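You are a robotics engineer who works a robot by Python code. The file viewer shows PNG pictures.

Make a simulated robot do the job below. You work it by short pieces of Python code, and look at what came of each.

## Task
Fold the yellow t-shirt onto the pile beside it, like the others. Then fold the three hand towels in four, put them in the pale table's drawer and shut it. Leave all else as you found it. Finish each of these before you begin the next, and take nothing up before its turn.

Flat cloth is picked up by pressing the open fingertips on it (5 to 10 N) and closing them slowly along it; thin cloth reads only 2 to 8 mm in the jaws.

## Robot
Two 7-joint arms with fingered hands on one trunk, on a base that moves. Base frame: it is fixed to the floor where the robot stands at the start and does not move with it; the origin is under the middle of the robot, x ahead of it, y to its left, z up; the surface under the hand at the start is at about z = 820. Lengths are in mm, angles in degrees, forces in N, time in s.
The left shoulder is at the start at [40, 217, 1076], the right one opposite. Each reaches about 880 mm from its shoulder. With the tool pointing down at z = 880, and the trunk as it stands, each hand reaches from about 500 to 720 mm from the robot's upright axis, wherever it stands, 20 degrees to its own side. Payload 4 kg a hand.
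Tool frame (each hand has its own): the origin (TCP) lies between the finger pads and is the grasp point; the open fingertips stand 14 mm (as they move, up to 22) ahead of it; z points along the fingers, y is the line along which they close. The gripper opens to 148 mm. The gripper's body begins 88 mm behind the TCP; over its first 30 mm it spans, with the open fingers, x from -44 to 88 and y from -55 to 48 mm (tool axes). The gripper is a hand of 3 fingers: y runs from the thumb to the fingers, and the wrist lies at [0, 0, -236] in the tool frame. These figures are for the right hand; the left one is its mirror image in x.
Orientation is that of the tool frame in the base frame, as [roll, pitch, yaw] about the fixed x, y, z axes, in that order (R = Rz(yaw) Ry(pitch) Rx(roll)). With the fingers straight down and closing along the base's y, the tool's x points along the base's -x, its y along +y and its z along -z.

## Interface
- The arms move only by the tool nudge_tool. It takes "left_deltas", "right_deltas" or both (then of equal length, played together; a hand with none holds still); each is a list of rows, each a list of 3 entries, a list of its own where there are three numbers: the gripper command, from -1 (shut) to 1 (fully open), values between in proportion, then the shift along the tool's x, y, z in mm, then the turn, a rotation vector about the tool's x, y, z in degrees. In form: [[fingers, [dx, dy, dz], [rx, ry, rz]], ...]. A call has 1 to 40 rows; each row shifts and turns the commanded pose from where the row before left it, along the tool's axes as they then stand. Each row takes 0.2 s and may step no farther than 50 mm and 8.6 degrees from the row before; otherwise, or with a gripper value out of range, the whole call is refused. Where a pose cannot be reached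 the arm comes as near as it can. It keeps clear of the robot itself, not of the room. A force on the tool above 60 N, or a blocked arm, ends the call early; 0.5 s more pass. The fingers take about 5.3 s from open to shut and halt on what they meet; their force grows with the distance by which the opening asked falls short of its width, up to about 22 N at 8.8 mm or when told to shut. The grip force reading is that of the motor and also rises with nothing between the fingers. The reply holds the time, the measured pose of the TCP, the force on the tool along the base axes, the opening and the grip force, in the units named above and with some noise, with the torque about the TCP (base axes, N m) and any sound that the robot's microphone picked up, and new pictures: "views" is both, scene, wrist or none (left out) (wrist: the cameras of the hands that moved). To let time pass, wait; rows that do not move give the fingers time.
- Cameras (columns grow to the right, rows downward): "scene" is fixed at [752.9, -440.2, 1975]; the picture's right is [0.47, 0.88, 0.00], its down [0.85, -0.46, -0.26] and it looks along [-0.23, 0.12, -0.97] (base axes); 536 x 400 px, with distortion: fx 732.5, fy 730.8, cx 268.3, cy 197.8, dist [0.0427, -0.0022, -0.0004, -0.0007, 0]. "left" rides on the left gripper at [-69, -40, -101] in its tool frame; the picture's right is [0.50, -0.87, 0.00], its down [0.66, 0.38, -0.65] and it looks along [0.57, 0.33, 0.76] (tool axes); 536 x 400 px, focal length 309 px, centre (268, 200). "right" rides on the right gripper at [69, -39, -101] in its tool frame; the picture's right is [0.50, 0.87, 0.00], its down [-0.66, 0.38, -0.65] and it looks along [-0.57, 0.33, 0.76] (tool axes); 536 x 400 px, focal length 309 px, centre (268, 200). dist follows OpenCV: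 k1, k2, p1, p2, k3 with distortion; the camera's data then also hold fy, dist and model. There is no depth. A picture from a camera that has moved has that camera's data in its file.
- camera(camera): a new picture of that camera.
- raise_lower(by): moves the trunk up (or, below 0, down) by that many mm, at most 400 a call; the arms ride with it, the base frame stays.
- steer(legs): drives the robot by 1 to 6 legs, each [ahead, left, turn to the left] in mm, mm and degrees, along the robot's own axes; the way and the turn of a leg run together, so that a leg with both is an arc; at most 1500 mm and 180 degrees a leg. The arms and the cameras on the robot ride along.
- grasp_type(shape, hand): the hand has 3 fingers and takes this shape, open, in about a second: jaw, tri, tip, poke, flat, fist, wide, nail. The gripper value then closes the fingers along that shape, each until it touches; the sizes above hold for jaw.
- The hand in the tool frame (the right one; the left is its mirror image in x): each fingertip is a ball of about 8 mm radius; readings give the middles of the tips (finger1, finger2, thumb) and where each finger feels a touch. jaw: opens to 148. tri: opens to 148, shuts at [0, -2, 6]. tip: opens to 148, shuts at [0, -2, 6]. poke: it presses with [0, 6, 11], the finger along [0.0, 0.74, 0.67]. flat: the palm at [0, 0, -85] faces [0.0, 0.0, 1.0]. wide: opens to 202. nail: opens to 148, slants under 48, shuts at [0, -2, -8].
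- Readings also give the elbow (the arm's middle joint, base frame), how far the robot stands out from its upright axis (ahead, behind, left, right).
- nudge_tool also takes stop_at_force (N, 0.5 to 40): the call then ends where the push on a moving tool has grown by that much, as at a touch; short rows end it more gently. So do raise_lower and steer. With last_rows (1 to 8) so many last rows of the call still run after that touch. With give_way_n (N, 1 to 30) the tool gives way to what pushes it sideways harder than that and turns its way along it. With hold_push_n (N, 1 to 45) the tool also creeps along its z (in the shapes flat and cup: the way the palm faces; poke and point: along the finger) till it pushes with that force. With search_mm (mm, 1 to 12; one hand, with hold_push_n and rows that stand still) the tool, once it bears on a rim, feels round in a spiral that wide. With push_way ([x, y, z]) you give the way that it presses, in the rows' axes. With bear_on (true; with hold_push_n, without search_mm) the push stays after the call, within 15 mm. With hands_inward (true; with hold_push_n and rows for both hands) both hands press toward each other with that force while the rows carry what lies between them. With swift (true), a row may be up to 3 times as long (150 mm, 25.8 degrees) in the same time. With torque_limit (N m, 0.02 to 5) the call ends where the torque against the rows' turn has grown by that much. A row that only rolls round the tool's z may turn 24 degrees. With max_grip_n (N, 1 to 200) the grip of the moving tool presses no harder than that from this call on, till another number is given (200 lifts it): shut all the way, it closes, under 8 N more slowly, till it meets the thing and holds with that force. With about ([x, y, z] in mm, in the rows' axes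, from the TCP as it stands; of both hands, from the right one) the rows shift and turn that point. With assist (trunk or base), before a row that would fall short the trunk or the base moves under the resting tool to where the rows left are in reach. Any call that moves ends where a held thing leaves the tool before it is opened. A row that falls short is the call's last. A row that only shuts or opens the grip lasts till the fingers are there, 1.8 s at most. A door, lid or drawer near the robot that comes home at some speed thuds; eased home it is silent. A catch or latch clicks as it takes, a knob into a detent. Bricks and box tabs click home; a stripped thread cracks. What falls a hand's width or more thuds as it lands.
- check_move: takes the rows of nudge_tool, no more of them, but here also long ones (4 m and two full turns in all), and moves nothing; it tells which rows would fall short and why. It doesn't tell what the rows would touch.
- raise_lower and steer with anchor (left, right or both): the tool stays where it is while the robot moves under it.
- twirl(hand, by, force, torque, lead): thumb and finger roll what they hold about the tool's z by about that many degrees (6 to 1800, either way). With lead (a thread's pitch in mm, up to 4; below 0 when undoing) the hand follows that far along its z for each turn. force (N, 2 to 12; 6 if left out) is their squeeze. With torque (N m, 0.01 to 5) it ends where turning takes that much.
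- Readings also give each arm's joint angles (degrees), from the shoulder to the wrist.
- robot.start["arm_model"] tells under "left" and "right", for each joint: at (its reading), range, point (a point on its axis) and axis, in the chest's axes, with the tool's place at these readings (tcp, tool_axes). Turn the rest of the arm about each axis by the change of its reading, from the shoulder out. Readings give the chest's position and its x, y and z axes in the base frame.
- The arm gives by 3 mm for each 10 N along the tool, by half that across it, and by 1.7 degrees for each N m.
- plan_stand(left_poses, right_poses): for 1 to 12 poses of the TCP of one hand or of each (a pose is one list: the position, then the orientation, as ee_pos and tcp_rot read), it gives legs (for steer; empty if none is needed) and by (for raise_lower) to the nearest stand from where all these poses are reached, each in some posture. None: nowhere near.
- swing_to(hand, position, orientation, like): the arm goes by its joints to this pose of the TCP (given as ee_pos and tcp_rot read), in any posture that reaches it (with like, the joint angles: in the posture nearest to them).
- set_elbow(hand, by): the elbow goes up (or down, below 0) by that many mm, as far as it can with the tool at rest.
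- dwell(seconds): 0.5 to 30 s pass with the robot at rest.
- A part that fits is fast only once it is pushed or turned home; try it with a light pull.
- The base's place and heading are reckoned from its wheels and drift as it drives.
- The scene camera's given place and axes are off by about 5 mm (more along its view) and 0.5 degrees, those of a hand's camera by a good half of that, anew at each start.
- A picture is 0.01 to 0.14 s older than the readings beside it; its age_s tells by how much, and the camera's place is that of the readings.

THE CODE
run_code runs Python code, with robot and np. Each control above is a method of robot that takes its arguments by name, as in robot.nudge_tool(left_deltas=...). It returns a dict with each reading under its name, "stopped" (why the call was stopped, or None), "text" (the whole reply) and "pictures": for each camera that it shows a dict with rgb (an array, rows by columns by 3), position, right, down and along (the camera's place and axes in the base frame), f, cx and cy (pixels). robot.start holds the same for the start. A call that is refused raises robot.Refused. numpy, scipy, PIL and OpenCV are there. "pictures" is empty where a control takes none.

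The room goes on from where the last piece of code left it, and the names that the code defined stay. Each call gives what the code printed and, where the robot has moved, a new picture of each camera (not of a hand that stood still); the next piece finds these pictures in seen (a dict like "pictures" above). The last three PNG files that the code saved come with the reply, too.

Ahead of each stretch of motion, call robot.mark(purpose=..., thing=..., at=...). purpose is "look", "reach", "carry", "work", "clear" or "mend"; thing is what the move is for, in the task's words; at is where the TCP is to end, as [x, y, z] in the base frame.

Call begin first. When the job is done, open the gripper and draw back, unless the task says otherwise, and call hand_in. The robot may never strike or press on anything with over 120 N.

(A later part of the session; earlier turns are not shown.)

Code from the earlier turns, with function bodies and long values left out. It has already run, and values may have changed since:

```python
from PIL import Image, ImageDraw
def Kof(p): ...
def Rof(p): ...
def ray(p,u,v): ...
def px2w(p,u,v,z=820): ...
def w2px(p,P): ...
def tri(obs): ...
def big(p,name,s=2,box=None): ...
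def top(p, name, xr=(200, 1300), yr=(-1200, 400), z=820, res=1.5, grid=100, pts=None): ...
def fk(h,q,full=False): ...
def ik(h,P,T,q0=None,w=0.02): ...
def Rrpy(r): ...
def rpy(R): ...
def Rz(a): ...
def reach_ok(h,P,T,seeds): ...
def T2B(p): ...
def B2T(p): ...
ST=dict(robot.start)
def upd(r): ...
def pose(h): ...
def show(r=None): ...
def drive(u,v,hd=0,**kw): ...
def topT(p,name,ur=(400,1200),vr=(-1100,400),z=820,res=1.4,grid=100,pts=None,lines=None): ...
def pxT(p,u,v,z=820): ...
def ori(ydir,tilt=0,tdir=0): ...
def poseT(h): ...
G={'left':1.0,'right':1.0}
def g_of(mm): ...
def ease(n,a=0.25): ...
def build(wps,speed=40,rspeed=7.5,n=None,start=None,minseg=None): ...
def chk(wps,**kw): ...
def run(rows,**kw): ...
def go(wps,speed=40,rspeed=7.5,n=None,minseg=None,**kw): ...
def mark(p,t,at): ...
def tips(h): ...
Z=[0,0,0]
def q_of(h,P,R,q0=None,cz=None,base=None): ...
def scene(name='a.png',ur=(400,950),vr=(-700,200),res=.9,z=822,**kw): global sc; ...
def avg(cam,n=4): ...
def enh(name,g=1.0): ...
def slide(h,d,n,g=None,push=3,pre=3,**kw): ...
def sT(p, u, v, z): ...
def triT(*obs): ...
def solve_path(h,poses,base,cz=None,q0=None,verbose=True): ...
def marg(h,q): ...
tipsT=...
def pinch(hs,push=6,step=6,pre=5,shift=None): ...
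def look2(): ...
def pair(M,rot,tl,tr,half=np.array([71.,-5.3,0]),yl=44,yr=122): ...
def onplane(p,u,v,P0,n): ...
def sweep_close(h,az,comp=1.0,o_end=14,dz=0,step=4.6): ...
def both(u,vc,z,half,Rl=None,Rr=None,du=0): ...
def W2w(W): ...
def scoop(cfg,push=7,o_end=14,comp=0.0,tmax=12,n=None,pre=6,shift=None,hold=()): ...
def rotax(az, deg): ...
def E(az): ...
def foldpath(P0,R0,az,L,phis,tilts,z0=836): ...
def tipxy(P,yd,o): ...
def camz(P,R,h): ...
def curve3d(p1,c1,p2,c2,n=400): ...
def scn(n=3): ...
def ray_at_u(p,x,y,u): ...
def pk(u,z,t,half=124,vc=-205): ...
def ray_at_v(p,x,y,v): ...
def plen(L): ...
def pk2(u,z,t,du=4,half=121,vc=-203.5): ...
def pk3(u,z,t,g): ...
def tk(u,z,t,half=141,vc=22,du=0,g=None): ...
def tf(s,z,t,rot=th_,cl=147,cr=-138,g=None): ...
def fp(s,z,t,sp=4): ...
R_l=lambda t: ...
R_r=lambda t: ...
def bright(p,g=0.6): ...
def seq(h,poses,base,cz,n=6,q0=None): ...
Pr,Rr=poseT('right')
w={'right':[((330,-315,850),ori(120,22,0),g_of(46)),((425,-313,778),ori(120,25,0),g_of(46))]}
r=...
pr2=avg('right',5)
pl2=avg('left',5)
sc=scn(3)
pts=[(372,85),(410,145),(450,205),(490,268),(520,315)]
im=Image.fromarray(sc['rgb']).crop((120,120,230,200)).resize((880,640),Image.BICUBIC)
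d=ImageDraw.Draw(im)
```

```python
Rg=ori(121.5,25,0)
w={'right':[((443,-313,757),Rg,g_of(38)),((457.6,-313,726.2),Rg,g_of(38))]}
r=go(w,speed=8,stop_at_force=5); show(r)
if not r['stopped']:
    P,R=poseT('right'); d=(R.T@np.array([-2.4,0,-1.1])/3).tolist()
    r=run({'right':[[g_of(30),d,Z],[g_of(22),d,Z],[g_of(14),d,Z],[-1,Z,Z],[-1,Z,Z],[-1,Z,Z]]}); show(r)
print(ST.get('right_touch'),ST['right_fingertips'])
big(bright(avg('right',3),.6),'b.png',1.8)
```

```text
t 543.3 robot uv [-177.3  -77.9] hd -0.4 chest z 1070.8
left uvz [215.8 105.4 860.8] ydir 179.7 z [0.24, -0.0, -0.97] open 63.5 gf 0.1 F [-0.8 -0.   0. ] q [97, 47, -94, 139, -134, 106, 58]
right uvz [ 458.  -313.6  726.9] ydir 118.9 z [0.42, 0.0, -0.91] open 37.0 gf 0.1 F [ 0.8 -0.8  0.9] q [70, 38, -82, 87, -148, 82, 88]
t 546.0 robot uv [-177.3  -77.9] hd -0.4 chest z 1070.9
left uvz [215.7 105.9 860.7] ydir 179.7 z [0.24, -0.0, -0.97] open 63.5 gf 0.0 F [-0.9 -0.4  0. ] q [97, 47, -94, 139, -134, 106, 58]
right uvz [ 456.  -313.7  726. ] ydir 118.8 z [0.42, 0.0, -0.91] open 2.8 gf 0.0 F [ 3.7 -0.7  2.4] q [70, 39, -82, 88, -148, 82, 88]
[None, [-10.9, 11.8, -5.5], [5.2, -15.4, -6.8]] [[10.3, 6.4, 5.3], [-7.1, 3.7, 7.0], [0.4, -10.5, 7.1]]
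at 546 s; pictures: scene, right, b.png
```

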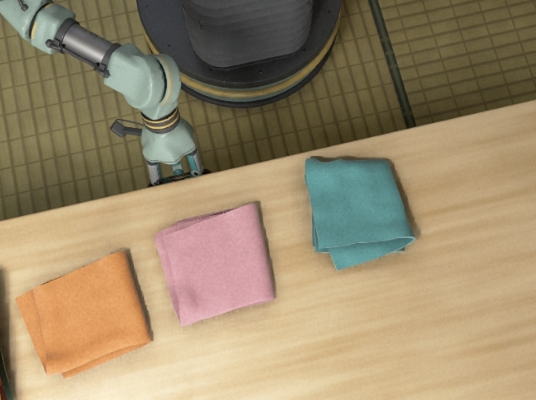

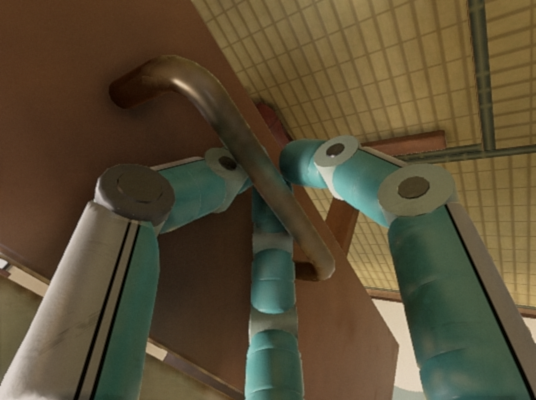

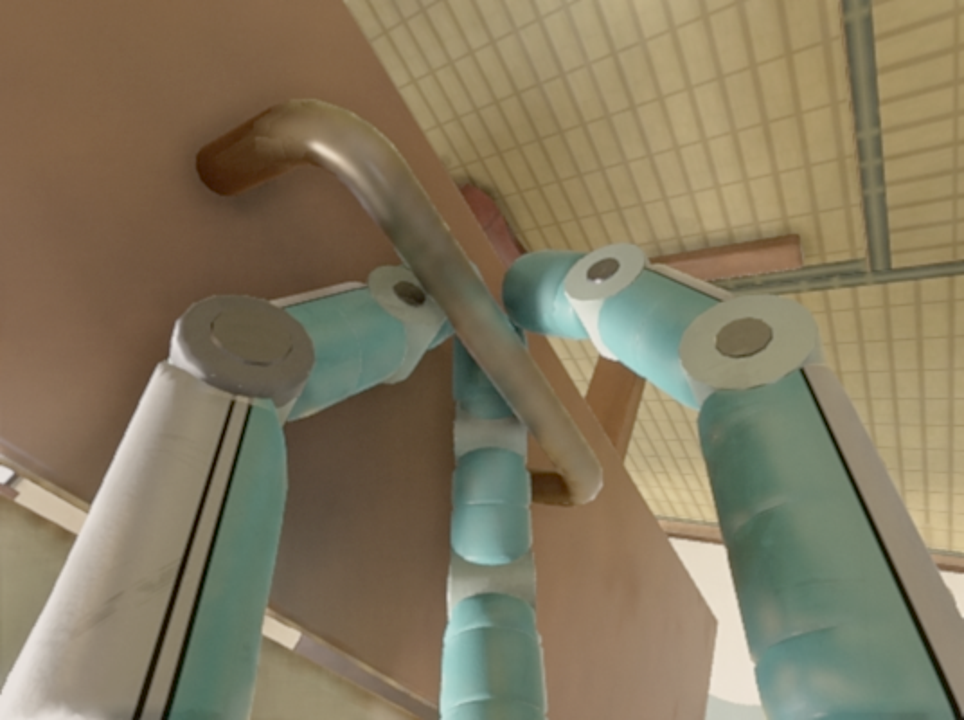

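```python
mark('work',"pale table's drawer",(206,-313,725))
P,R=poseT('right')
r=go({'right':[(P+[-42,0,0],None,None)]},speed=5,stop_at_force=40); show(r); print(ST.get('right_touch'),ST['right_fingertips'])
print([l for l in r['text'].split('\n') if 'sound' in l.lower() or 'click' in l.lower()])
```

```text
t 548.6 robot uv [-177.3  -77.9] hd -0.4 chest z 1070.8
left uvz [216.  105.7 860.5] ydir 179.7 z [0.24, -0.0, -0.97] open 63.5 gf 0.1 F [-1.1 -0.3 -0.1] q [97, 47, -94, 139, -134, 106, 58]
right uvz [ 415.  -314.6  725.4] ydir 118.9 z [0.43, 0.0, -0.9] open 0.0 gf 21.7 F [ 5.5 -1.6  1.2] q [69, 43, -82, 99, -152, 85, 93]
[None, [-10.9, 11.8, -5.5], [5.2, -15.4, -6.8]] [[6.9, 2.1, 4.1], [-4.0, 1.8, 5.2], [0.0, -7.3, 5.6]]
[]
at 549 s; pictures: scene, right
```

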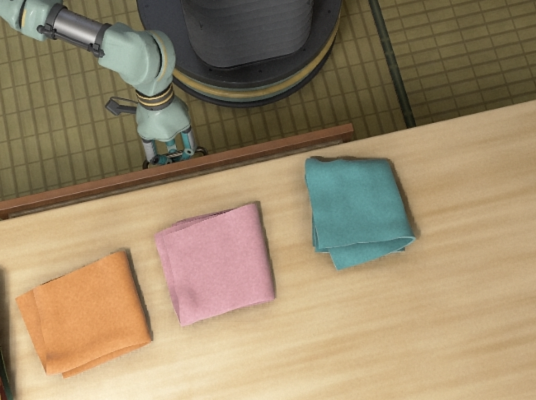

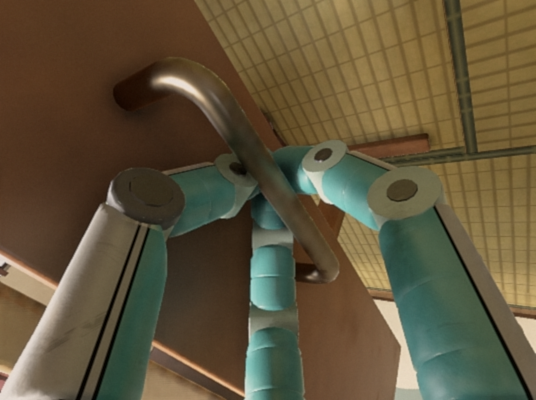

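```python
w={'right':[((310,-314.5,725.5),ori(121.5,23,0),None),((206,-314.5,725),ori(121.5,18,0),None)]}
if chk(w,speed=12):
    r=go(w,speed=12,stop_at_force=18); show(r)
sc=scn(4); topT(sc,'a.png',ur=(150,560),vr=(-680,60),res=.75,z=783,grid=50); enh('a.png')
pl2=avg('left',4); big(bright(pl2,.7),'c.png',1.8)
```

```text
21 rows: every row is in reach
t 557.5 robot uv [-177.3  -77.9] hd -0.4 chest z 1071.4
left uvz [215.9 105.4 860.5] ydir 179.7 z [0.24, -0.0, -0.97] open 63.5 gf 0.1 F [-0.7 -0.1 -0.3] q [97, 47, -94, 139, -134, 106, 58]
right uvz [ 206.1 -314.   725.1] ydir 120.3 z [0.32, 0.0, -0.95] open 0.0 gf 21.9 F [ 5.8 -1.3  1.3] q [65, 57, -90, 139, -164, 102, 110]
at 558 s; pictures: scene, right, a.png, c.png
```

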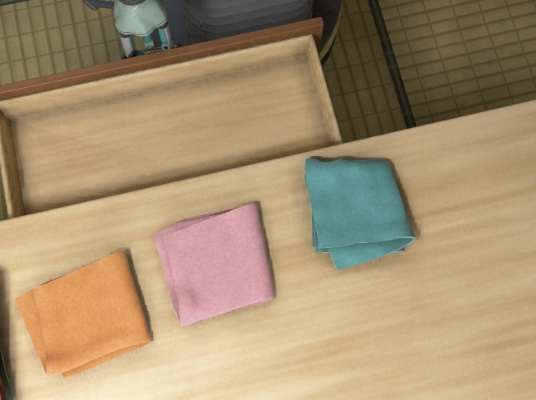

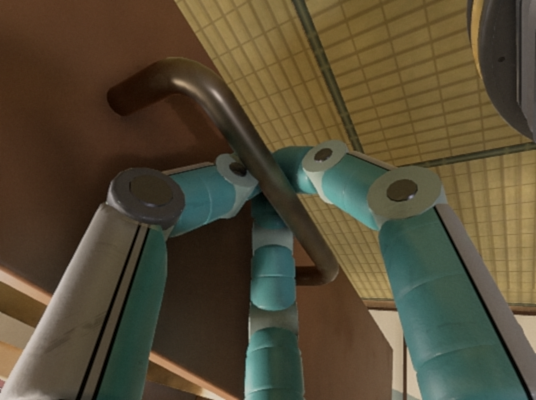

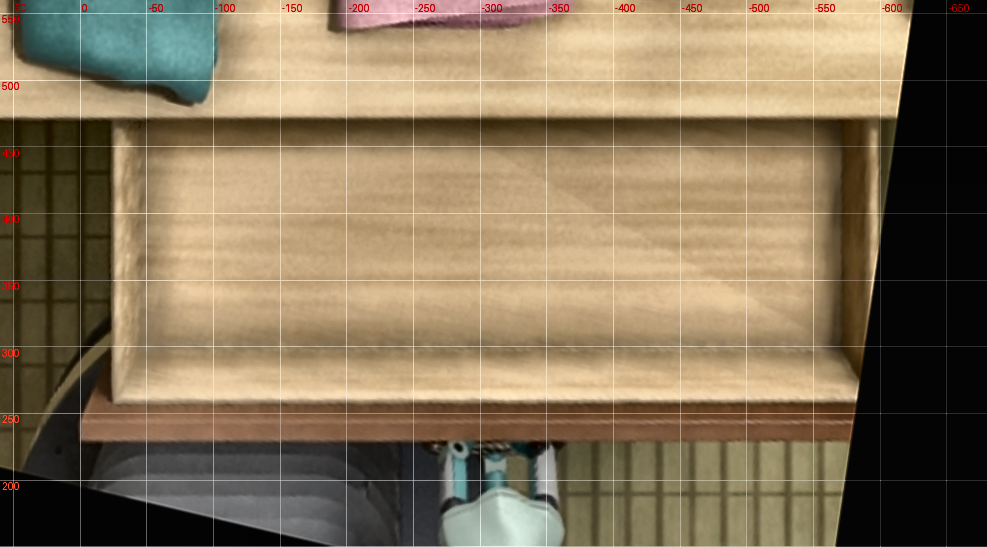

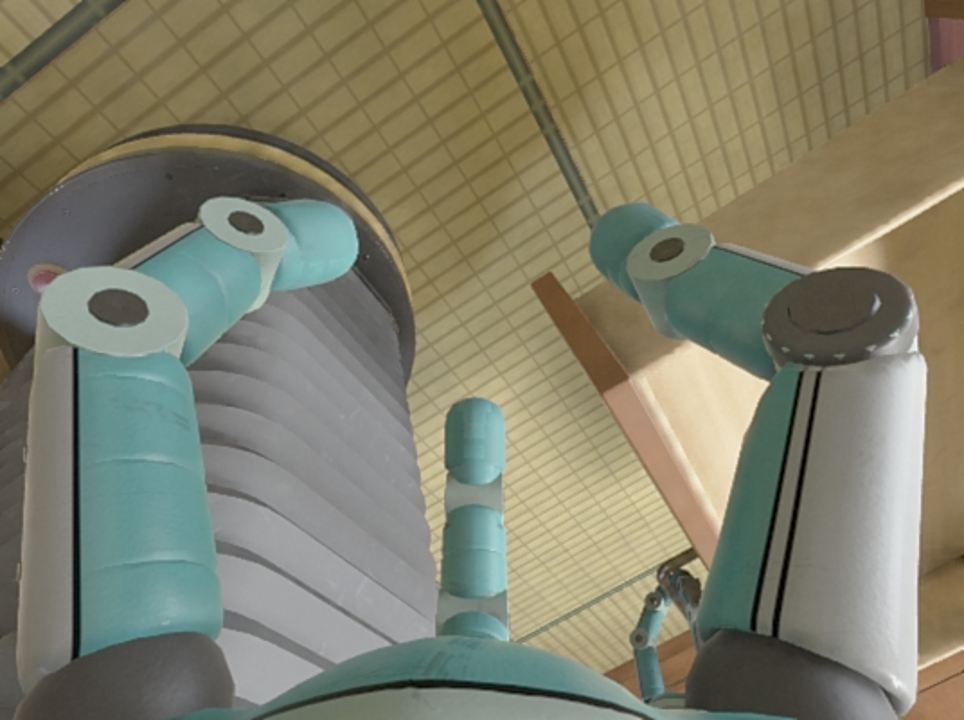

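```python
P,R=poseT('right')
mark('clear',"pale table's drawer",(190,-330,800))
r=run({'right':[[g_of(20),Z,Z],[g_of(28),(R.T@np.array([1,0,0.])).tolist(),Z],[g_of(36),(R.T@np.array([1,0,0.])).tolist(),Z],[g_of(38),Z,Z],[g_of(38),Z,Z],[g_of(38),Z,Z]]}); show(r)
P,R=poseT('right')
w={'right':[(P-R[:,2]*45,ori(120,15,0),g_of(38)),((205,-330,840),ori(112,8,0),g_of(50)),((330,-320,915),ori(100,8,300),g_of(66))],
   'left':[((260,85,885),ori(179,13,0),g_of(60)),((400,20,905),ori(177,12,0),g_of(60)),((508,-26,885),ori(175,11,-5),g_of(60))]}
if chk(w,speed=26):
    mark('reach','teal hand towel',(520,-28,839))
    r=go(w,speed=26); show(r)
pl=avg('left',3); pr=avg('right',3); sc=scn(3)
big(pr,'b.png',1.8); topT(pl,'c.png',ur=(440,660),vr=(-140,80),res=.3,z=830,grid=20); big(pl,'a.png',1.6)
```

```text
t 560.3 robot uv [-177.3  -77.9] hd -0.4 chest z 1071.3
left uvz [215.8 105.4 860.6] ydir 179.7 z [0.24, -0.0, -0.97] open 63.5 gf 0.0 F [-0.9 -0.4 -0.1] q [97, 47, -94, 139, -134, 106, 58]
right uvz [ 206.  -314.2  725.4] ydir 120.4 z [0.31, 0.0, -0.95] open 38.4 gf 0.1 F [ 0.6 -0.5  1.1] q [65, 57, -89, 139, -164, 102, 110]
17 rows: every row is in reach
t 564.2 robot uv [-177.3  -77.9] hd -0.4 chest z 1071.3
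left uvz [508.6 -26.8 885.4] ydir 175.0 z [0.19, -0.02, -0.98] open 59.6 gf 0.0 F [-1.2 -0.1  0.2] q [97, 5, -96, 45, -118, 98, 6]
right uvz [ 330.6 -320.4  914.2] ydir 99.7 z [0.06, -0.12, -0.99] open 65.5 gf 0.1 F [-0.4  0.3  1.3] q [96, 42, -84, 102, -136, 129, 94]
at 564 s; pictures: scene, right, left, b.png, c.png, a.png
```

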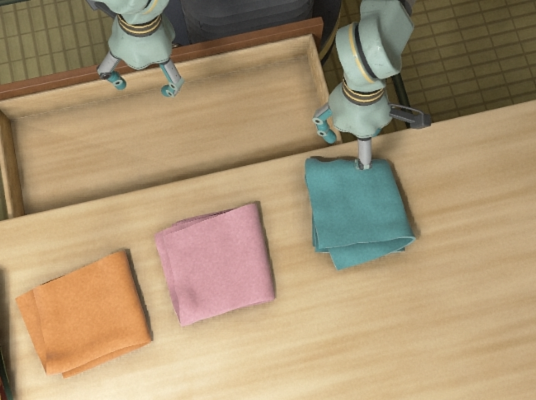

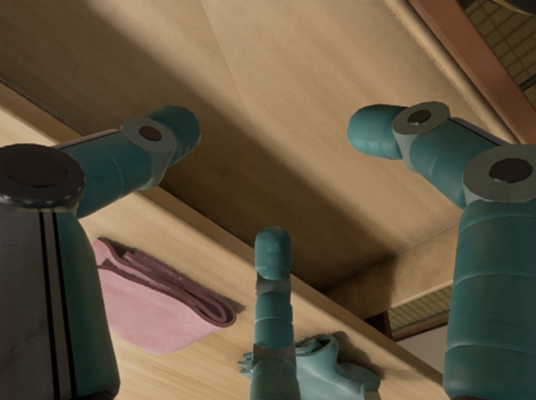

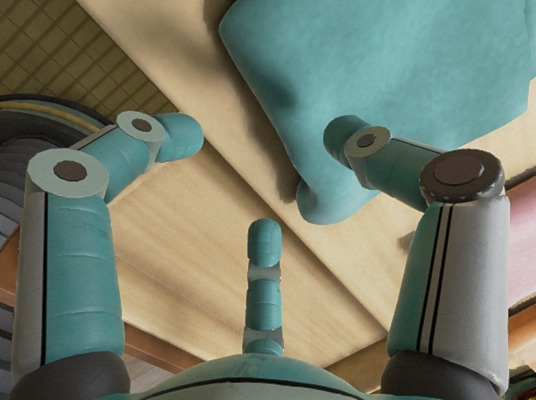

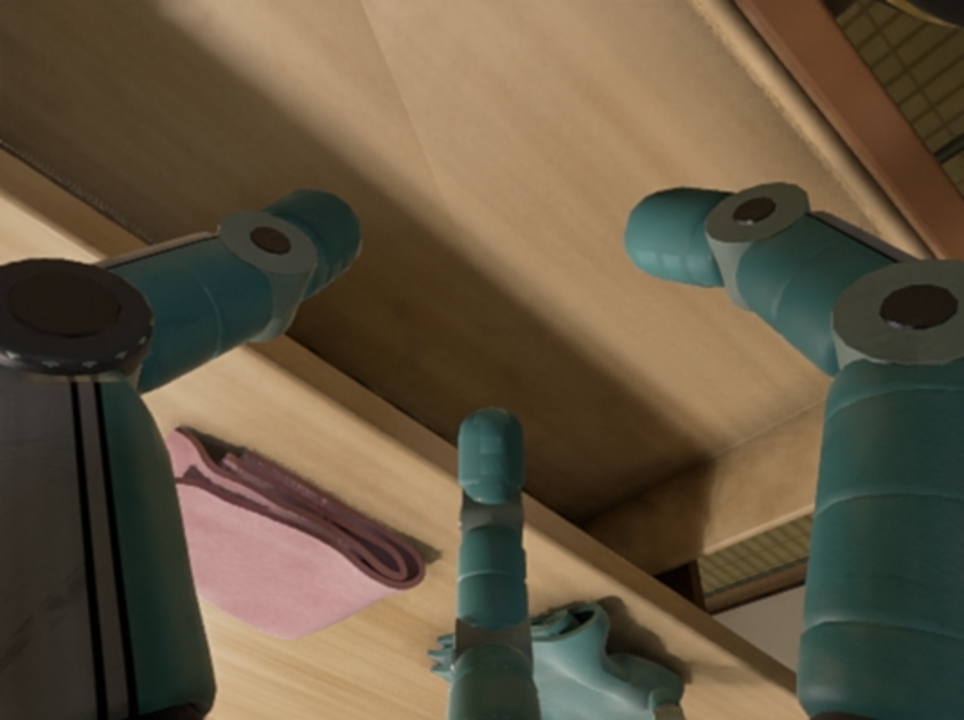

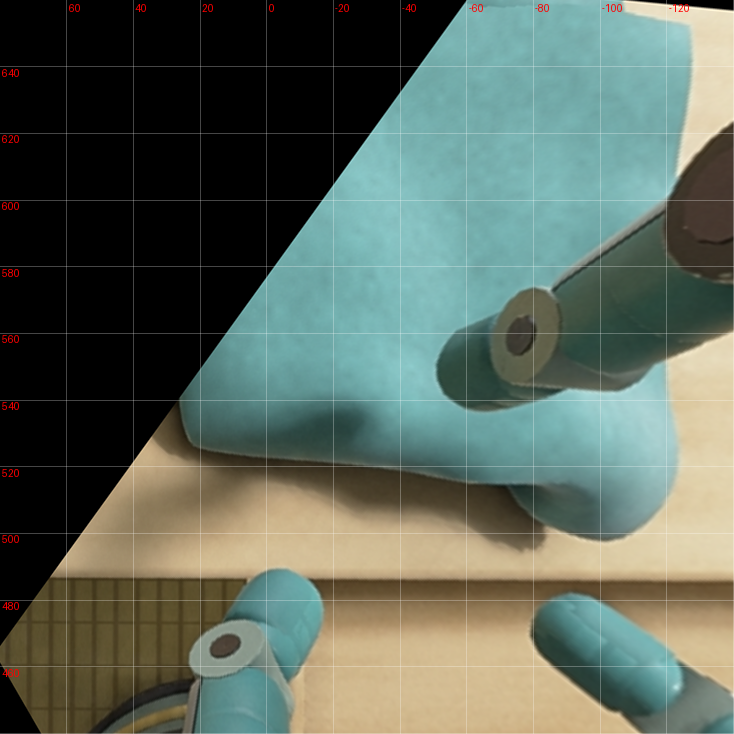

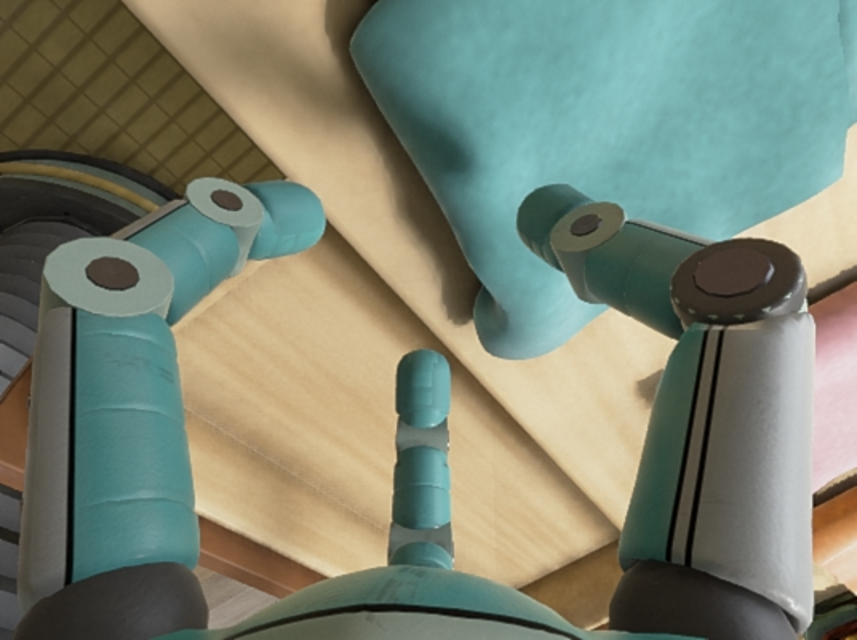

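```python
for z in (675,685,695,705):
    print(z,'left cam front joint',[np.round(pxT(pl,x/1.6,y/1.6,z)).tolist()[:2] for x,y in [(190,412),(290,478),(380,535)]],
      'scene front',np.round(pxT(sc,*sT(sc,297,-300,783),z)[:2]),
      'left joint R',[np.round(pxT(pr,x/1.8,y/1.8,z)).tolist()[:2] for x,y in [(600,512),(820,405)]],
      'left joint L',[np.round(pxT(pl,x/1.6,y/1.6,z)).tolist()[:2] for x,y in [(185,352),(320,245)]],
      'right joint scene',np.round(pxT(sc,*sT(sc,400,-570,783),z)[:2]), 'right joint L',np.round(pxT(pl,560/1.6,570/1.6,z)[:2]))
for z in (755,765,775,785):
    print(z,'front wall top R',np.round(pxT(pr,770/1.8,110/1.8,z)[:2]),'scene',np.round(pxT(sc,*sT(sc,262,-300,783),z)[:2]),'left wall top R',np.round(pxT(pr,760/1.8,528/1.8,z)[:2]),'scene',np.round(pxT(sc,*sT(sc,400,-29,783),z)[:2]))
```

```text
675 left cam front joint [[242.0, -118.0], [236.0, -238.0], [232.0, -381.0]] scene front [ 248. -305.] left joint R [[571.0, -9.0], [352.0, -2.0]] left joint L [[288.0, -75.0], [425.0, -74.0]] right joint scene [ 360. -600.] right joint L [ 338. -640.]
685 left cam front joint [[251.0, -113.0], [245.0, -229.0], [241.0, -368.0]] scene front [ 252. -305.] left joint R [[562.0, -19.0], [349.0, -12.0]] left joint L [[296.0, -72.0], [428.0, -70.0]] right joint scene [ 364. -597.] right joint L [ 344. -618.]
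695 left cam front joint [[260.0, -108.0], [255.0, -220.0], [251.0, -354.0]] scene front [ 257. -304.] left joint R [[553.0, -29.0], [347.0, -23.0]] left joint L [[303.0, -68.0], [432.0, -67.0]] right joint scene [ 367. -594.] right joint L [ 350. -597.]
705 left cam front joint [[269.0, -103.0], [264.0, -211.0], [260.0, -341.0]] scene front [ 261. -304.] left joint R [[544.0, -40.0], [344.0, -33.0]] left joint L [[311.0, -64.0], [435.0, -63.0]] right joint scene [ 371. -591.] right joint L [ 356. -576.]
755 front wall top R [ 258. -250.] scene [ 248. -301.] left wall top R [424.  -4.] scene [390. -24.]
765 front wall top R [ 258. -254.] scene [ 253. -301.] left wall top R [418. -17.] scene [393. -26.]
775 front wall top R [ 258. -258.] scene [ 258. -300.] left wall top R [412. -31.] scene [397. -27.]
785 front wall top R [ 258. -263.] scene [ 263. -300.] left wall top R [405. -44.] scene [401. -29.]
at 564 s; pictures: none, as the robot has not moved
```

```python
w={'left':[((517,-33,865),ori(175,11,-5),g_of(62)),((520,-34,846),ori(175,11,-5),g_of(62))]}
r=go(w,speed=10)
r=scoop({'left':(175,11,-5)},push=6,comp=0.7,tmax=18,o_end=20,pre=5,shift={'left':(0,0,-4)}); show(r)
pl=avg('left',2); big(pl,'c.png',1.7)
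```

```text
t 570.5 robot uv [-177.3  -77.9] hd -0.4 chest z 1071.4
left uvz [533.5 -34.9 839.6] ydir 174.8 z [0.31, -0.03, -0.95] open 24.4 gf 21.9 F [-2.6  0.6  5.9] q [91, 5, -95, 46, -122, 86, 14]
right uvz [ 330.5 -320.3  914.3] ydir 99.7 z [0.06, -0.12, -0.99] open 65.5 gf 0.2 F [-0.2 -0.3  1.7] q [96, 42, -84, 102, -136, 129, 94]
at 571 s; pictures: scene, left, c.png
```

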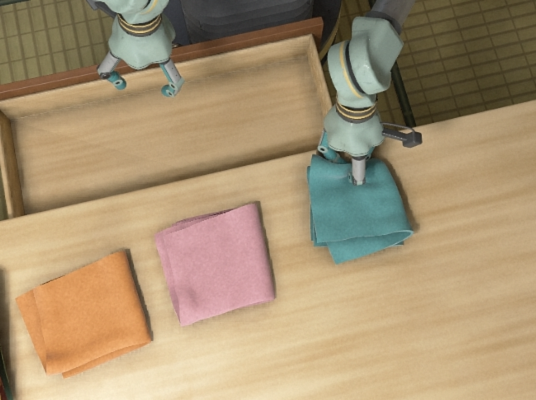

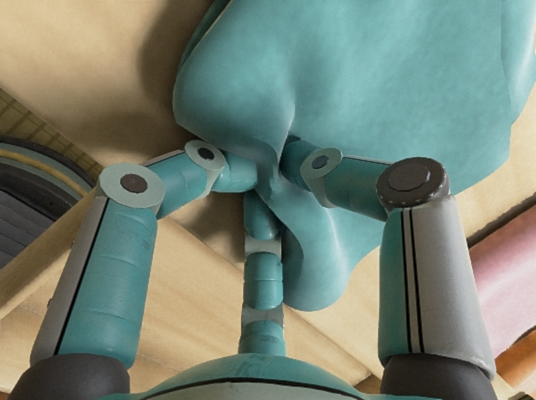

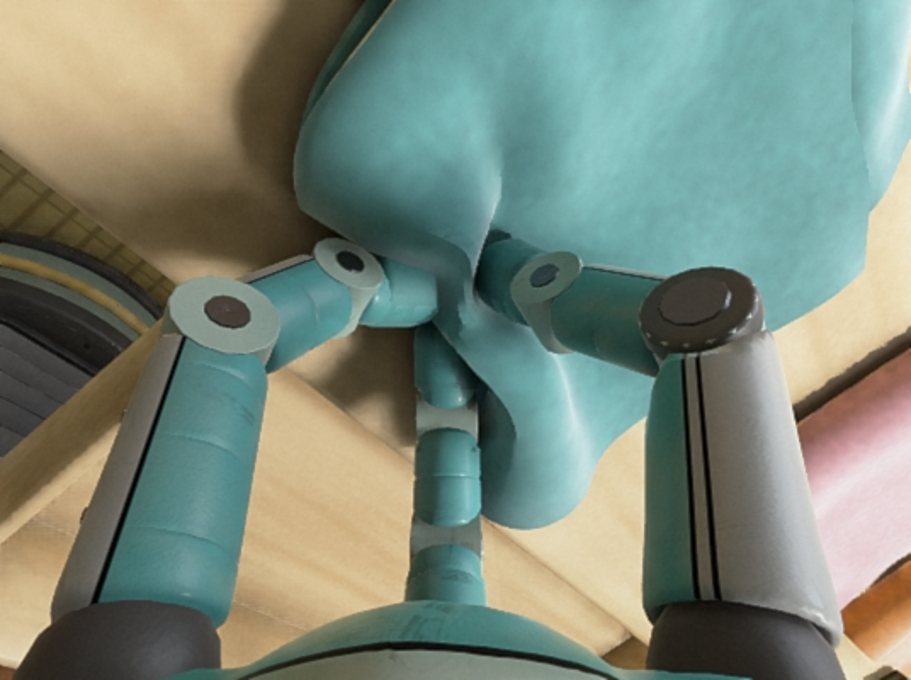

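```python
import inspect
print(poseT('left')); print(poseT('right')); print(G)
p=scn(3)
big(p,'s.png',2)
```

```text
(array([533.5, -34.9, 839.6]), array([[-0.1, -0.9,  0.3],
       [-1. ,  0.1, -0. ],
       [ 0. , -0.3, -1. ]]))
(array([ 330.5, -320.3,  914.3]), array([[-1. , -0.2,  0.1],
       [-0.2,  1. , -0.1],
       [-0. , -0.1, -1. ]]))
{'left': -1, 'right': -0.10810810810810811}
at 571 s; pictures: s.png
```

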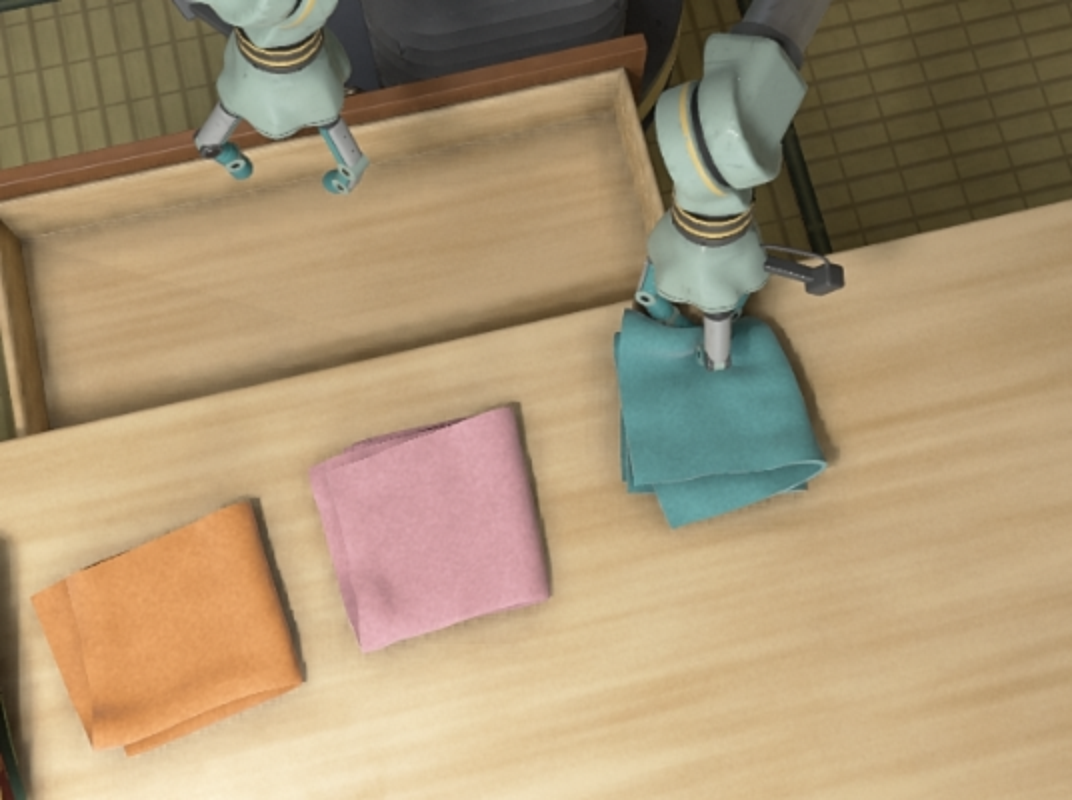

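```python
w1={'left':[((520,-35,872),ori(175,15,-5),-1),((520,-42,935),ori(176,10,0),-1),((505,-62,1000),ori(178,8,0),-1),((440,-116,1005),ori(180,6,0),-1)]}
print(chk(w1,speed=30))
w2={'left':w1['left']+[((440,-116,850),ori(180,6,0),-1),((425,-116,822),ori(180,8,0),-1),((392,-116,780),ori(180,12,0),-1),((358,-116,742),ori(180,16,0),-1),((330,-116,722),ori(180,20,0),-1)]}
print(chk(w2,speed=45))
show()
```

```text
11 rows: left hand would fall short: row 5, 6 (row 5: the arm is stretched; short by 10.0 mm and 1.0 degrees; another posture of the arm reaches the last pose; with assist the robot looks for a place from which the rows are in reach)
False
19 rows: left hand would fall short: row 5, 6 (row 5: the arm is stretched; short by 20.0 mm and 1.0 degrees; another posture of the arm reaches the last pose; with assist the robot looks for a place from which the rows are in reach)
False
t 570.5 robot uv [-177.3  -77.9] hd -0.4 chest z 1071.4
left uvz [533.5 -34.9 839.6] ydir 174.8 z [0.31, -0.03, -0.95] open 24.4 gf 21.9 F [-2.6  0.6  5.9] q [91, 5, -95, 46, -122, 86, 14]
right uvz [ 330.5 -320.3  914.3] ydir 99.7 z [0.06, -0.12, -0.99] open 65.5 gf 0.2 F [-0.2 -0.3  1.7] q [96, 42, -84, 102, -136, 129, 94]
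at 571 s; pictures: scene
```

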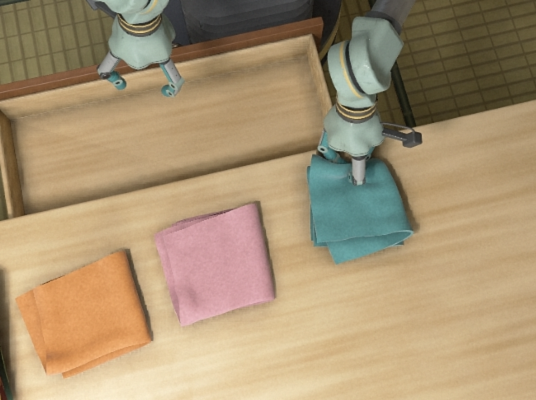

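```python
w1={'left':[((520,-35,872),ori(175,17,-5),-1),((512,-42,935),ori(176,15,0),-1),((492,-62,1000),ori(178,12,0),-1),((440,-116,1005),ori(180,7,0),-1)]}
if chk(w1,speed=30):
    mark('carry','teal towel',(330,-116,722))
    r=go(w1,speed=28); show(r)
    p=scn(3); big(p,'s.png',2)
```

```text
10 rows: every row is in reach
t 573.2 robot uv [-177.3  -77.9] hd -0.4 chest z 1071.3
left uvz [ 440.9 -117.8 1002.9] ydir -179.9 z [0.12, 0.01, -0.99] open 21.4 gf 22.2 F [-0.3 -0.2 -0.7] q [110, -6, -98, 41, -113, 115, 10]
right uvz [ 330.9 -320.3  914. ] ydir 99.7 z [0.06, -0.12, -0.99] open 65.5 gf 0.0 F [-0.1  0.5  1.6] q [96, 42, -84, 102, -136, 129, 94]
at 574 s; pictures: scene, left, s.png
```

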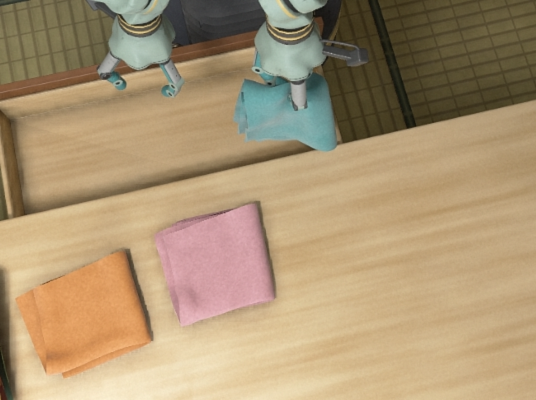

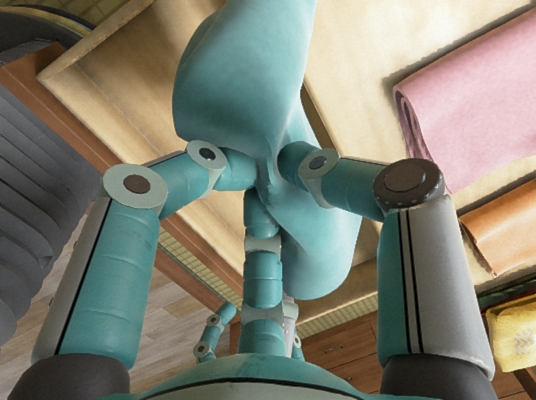

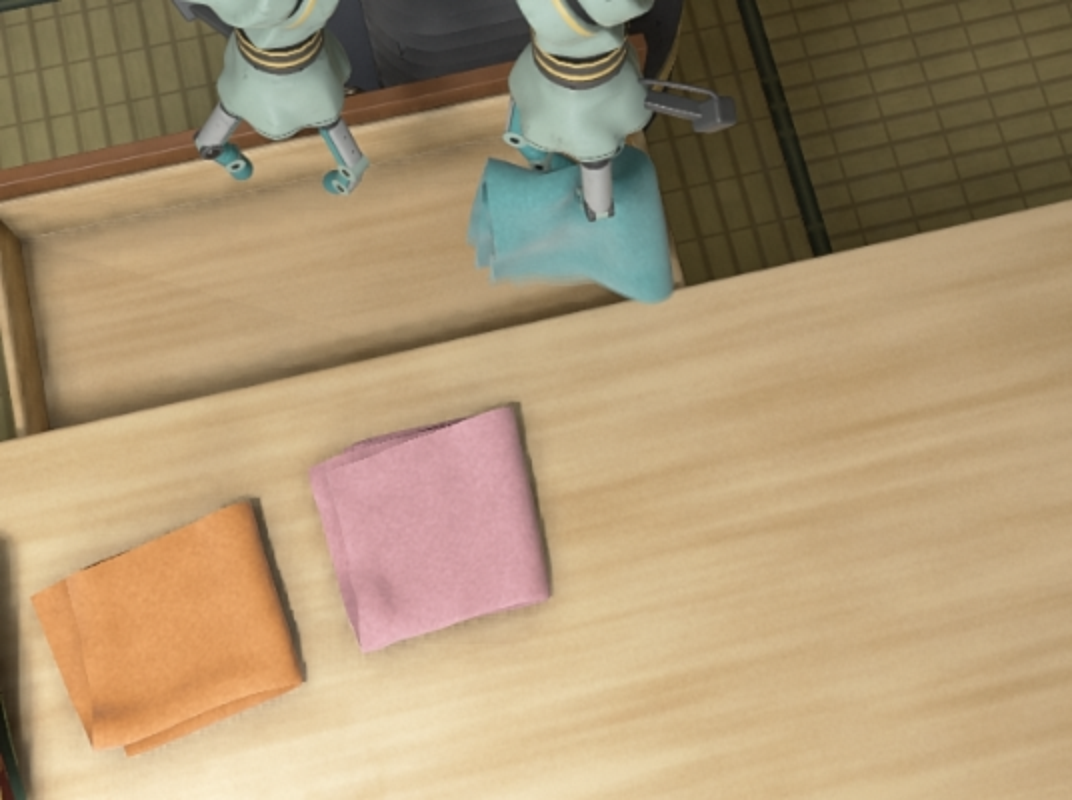

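```python
p=scn(4); big(p,'s.png',4,(200,0,400,200))
pr=avg('right',3); big(pr,'r.png',2)
pl=avg('left',3); big(pl,'l.png',2)
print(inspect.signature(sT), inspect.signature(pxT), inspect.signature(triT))
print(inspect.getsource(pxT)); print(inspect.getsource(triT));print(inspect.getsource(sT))
```

```text
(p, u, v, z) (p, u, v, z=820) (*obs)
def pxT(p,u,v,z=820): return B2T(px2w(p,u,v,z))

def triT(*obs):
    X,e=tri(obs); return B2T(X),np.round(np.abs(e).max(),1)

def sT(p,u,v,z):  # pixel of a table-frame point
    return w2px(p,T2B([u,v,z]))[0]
at 576 s; pictures: s.png, r.png, l.png
```

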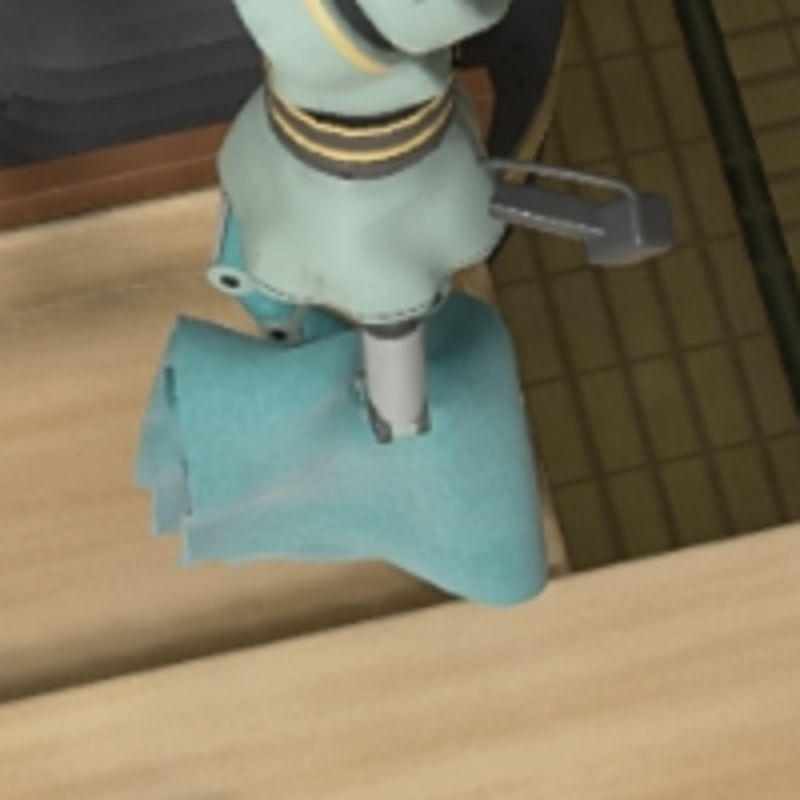

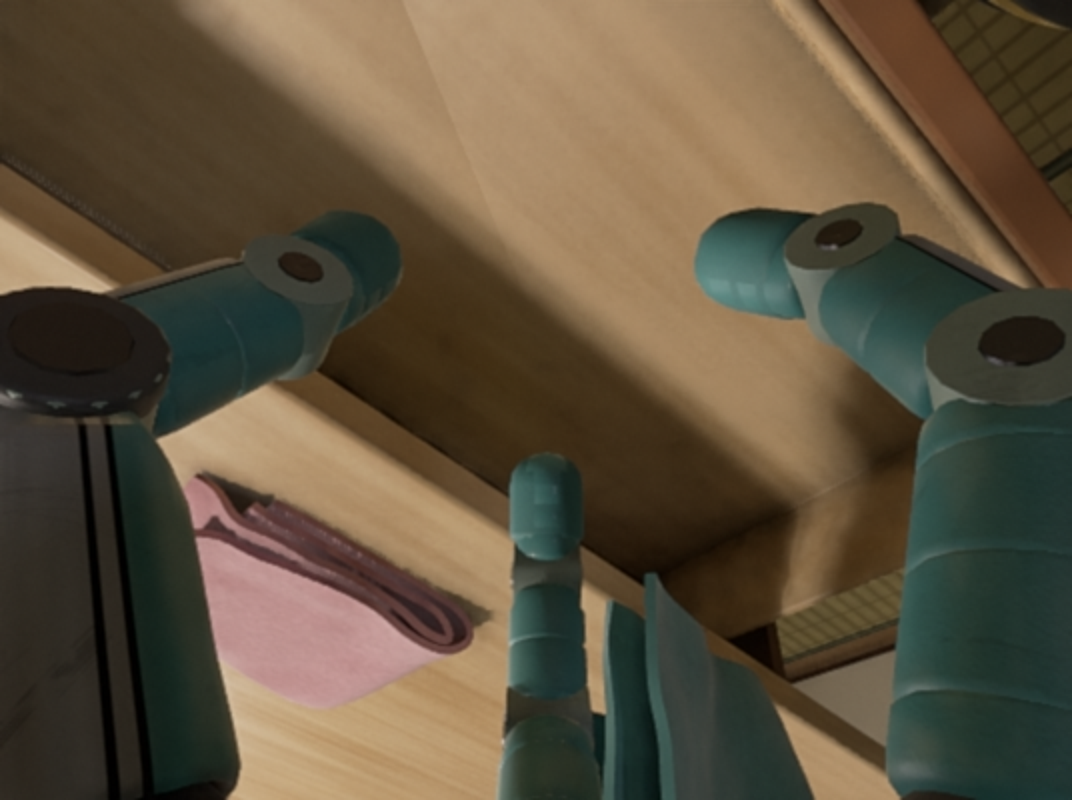

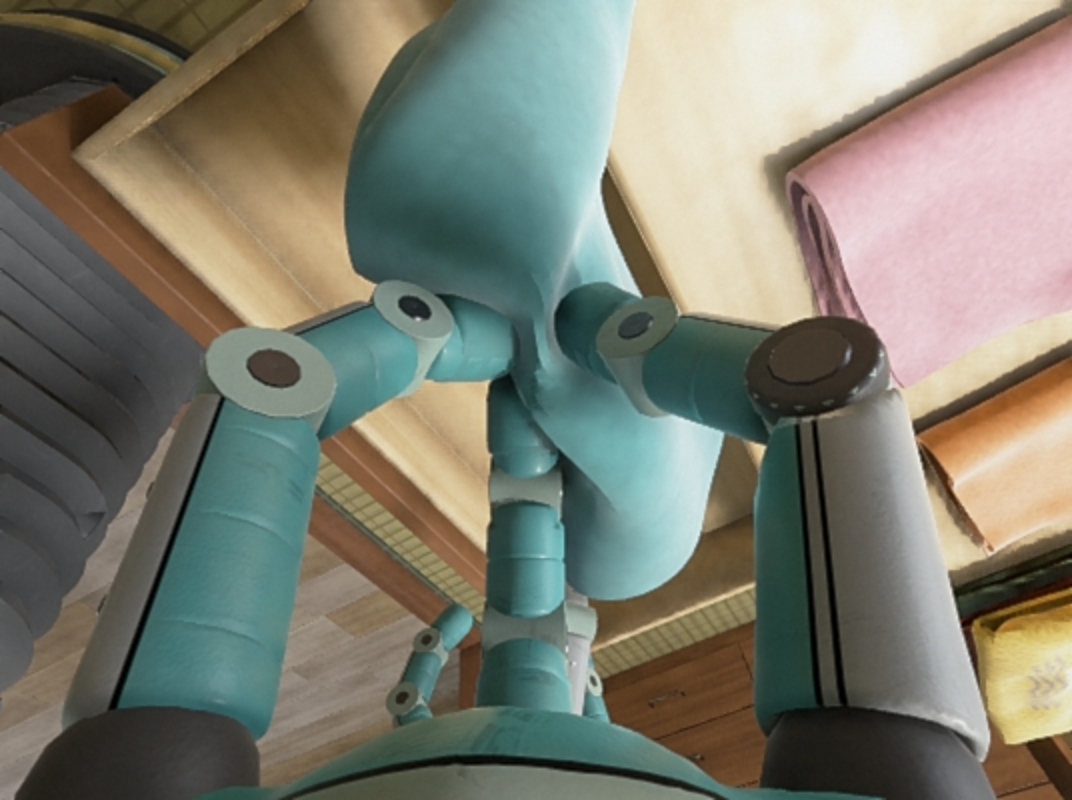

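```python
for nm,(a,b),zs in [('bl tip',(510,603),(840,870,900)),('bl side',(546,570),(840,870,900)),('tl',(505,315),(970,990)),('tr',(178,318),(970,990)),('br',(185,562),(840,870,900)),('br2',(136,480),(820,850,880)),('br3',(156,533),(820,850,880)),('mid',(385,558),(840,870))]:
    print(nm,[pxT(p,200+a/4-0.4,b/4-0.4,z).round().tolist() for z in zs])
print(triT((p,200+136/4,480/4),(pr,652/2,573/2)), triT((p,200+156/4,533/4),(pr,612/2,602/2)))
```

```text
bl tip [[495.0, -62.0, 840.0], [505.0, -66.0, 870.0], [514.0, -71.0, 900.0]]
bl side [[485.0, -44.0, 840.0], [494.0, -49.0, 870.0], [504.0, -54.0, 900.0]]
tl [[426.0, -56.0, 970.0], [434.0, -60.0, 990.0]]
tr [[399.0, -174.0, 970.0], [408.0, -176.0, 990.0]]
br [[447.0, -187.0, 840.0], [458.0, -188.0, 870.0], [468.0, -190.0, 900.0]]
br2 [[400.0, -197.0, 820.0], [412.0, -199.0, 850.0], [423.0, -200.0, 880.0]]
br3 [[425.0, -195.0, 820.0], [436.0, -196.0, 850.0], [447.0, -197.0, 880.0]]
mid [[465.0, -107.0, 840.0], [475.0, -110.0, 870.0]]
(array([ 414.7, -197.9,  856.5]), np.float64(0.8)) (array([ 440. , -195.5,  859. ]), np.float64(0.2))
at 576 s; pictures: none, as the robot has not moved
```

```python
v=-124
w={'left':[((416,v,985),ori(184,7,0),-1),((412,v,942),ori(187,8,0),-1),((440,v,892),ori(187,11,0),-1),((460,v,856),ori(187,14,0),-1),((436,v,824),ori(186,15,0),-1),((397,v,786),ori(185,15,0),-1),((361,v,750),ori(184,15,0),-1),((338,v,724),ori(183,15,0),-1)]}
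if chk(w,speed=16):
    r=go(w,speed=16); show(r)
    p=scn(3); big(p,'s.png',3,(150,0,400,220))
    pr=avg('right',3); big(pr,'r.png',2)
```

```text
27 rows: every row is in reach
t 582.2 robot uv [-177.3  -77.9] hd -0.4 chest z 1070.4
left uvz [ 338.  -124.8  723.5] ydir -176.8 z [0.26, -0.0, -0.97] open 20.0 gf 22.0 F [-1.   0.2  0.6] q [82, 6, -102, 90, -141, 92, 66]
right uvz [ 330.8 -320.3  914.1] ydir 99.7 z [0.06, -0.12, -0.99] open 65.5 gf 0.1 F [0.2 0.5 1.8] q [96, 42, -84, 102, -136, 129, 94]
at 582 s; pictures: scene, left, s.png, r.png
```

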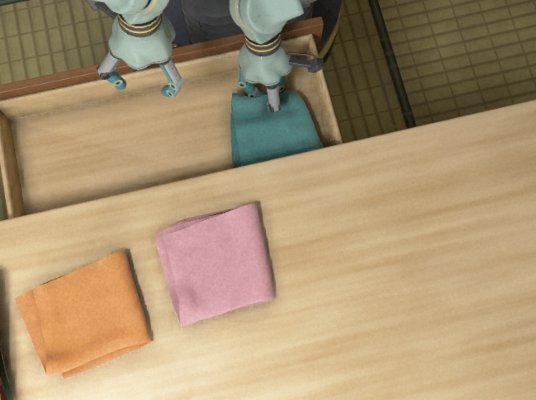

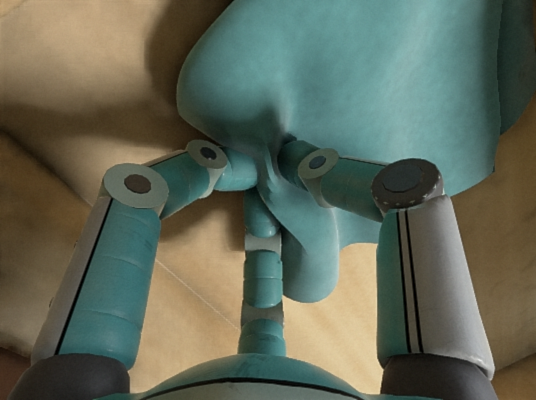

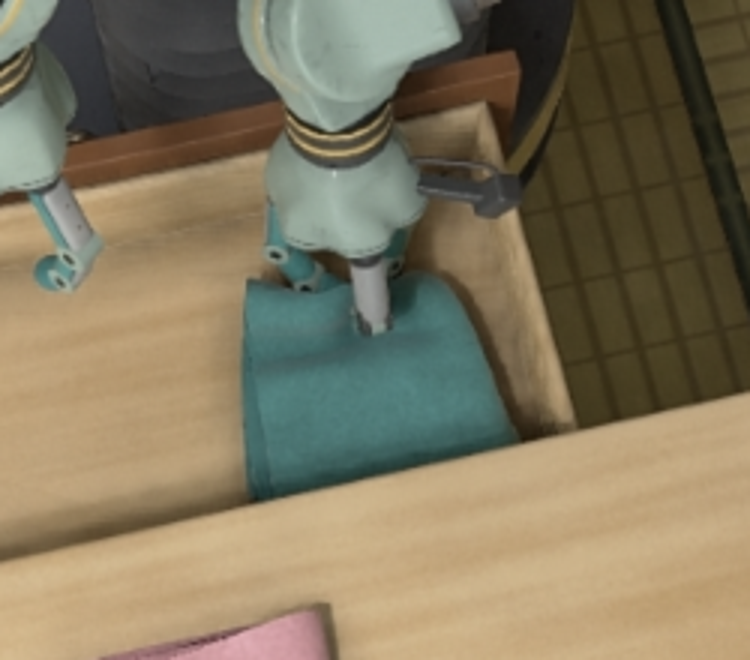

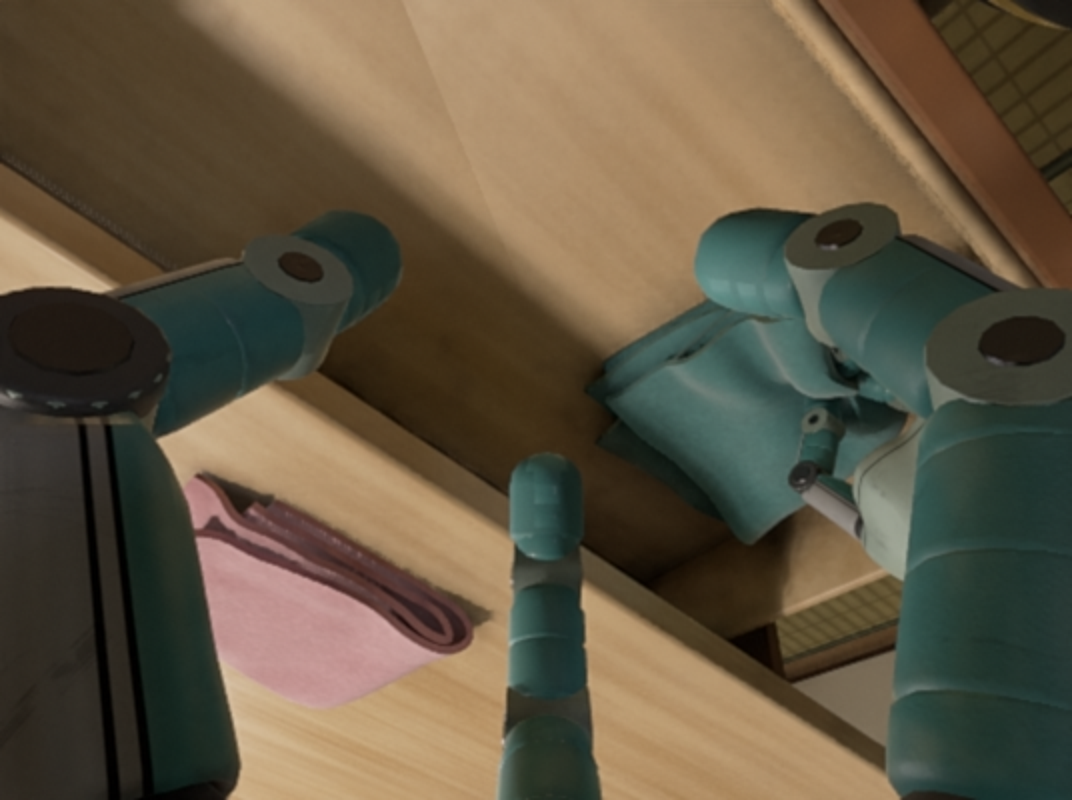

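```python
mark('clear','teal towel',(330,120,960))
w={'left':[((328,-125,728),ori(183,12,0),g_of(52))]}
r=go(w,n=9); show(r)
w={'left':[((330,-125,770),ori(183,10,0),g_of(52)),((335,-110,860),ori(180,8,0),g_of(52)),((335,0,935),ori(175,6,0),g_of(52)),((330,140,950),ori(170,5,0),g_of(52))]}
if chk(w,speed=35):
    r=go(w,speed=35); show(r)
    p=scn(3); big(p,'s.png',3,(150,0,400,220))
    pr=avg('right',3); big(bright(pr,1.5) if False else pr,'r.png',2)
```

```text
t 584.5 robot uv [-177.3  -77.9] hd -0.4 chest z 1070.4
left uvz [ 328.4 -125.2  727.8] ydir -176.9 z [0.21, 0.0, -0.98] open 34.3 gf 0.6 F [-0.2  0.  -0.8] q [83, 6, -101, 90, -138, 93, 64]
right uvz [ 330.8 -320.4  914. ] ydir 99.7 z [0.06, -0.12, -0.99] open 65.5 gf 0.1 F [0.  0.6 1.6] q [96, 42, -84, 102, -136, 129, 94]
14 rows: every row is in reach
t 588.2 robot uv [-177.3  -77.9] hd -0.4 chest z 1071.3
left uvz [329.8 142.2 948.8] ydir 170.1 z [0.09, -0.01, -1.0] open 51.5 gf 0.1 F [-0.3  0.  -0.8] q [110, 43, -98, 102, -114, 109, 14]
right uvz [ 330.9 -319.5  914.3] ydir 99.7 z [0.06, -0.12, -0.99] open 65.5 gf 0.0 F [-0.1  0.4  1.1] q [96, 42, -84, 102, -136, 129, 94]
at 588 s; pictures: scene, left, s.png, r.png
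```

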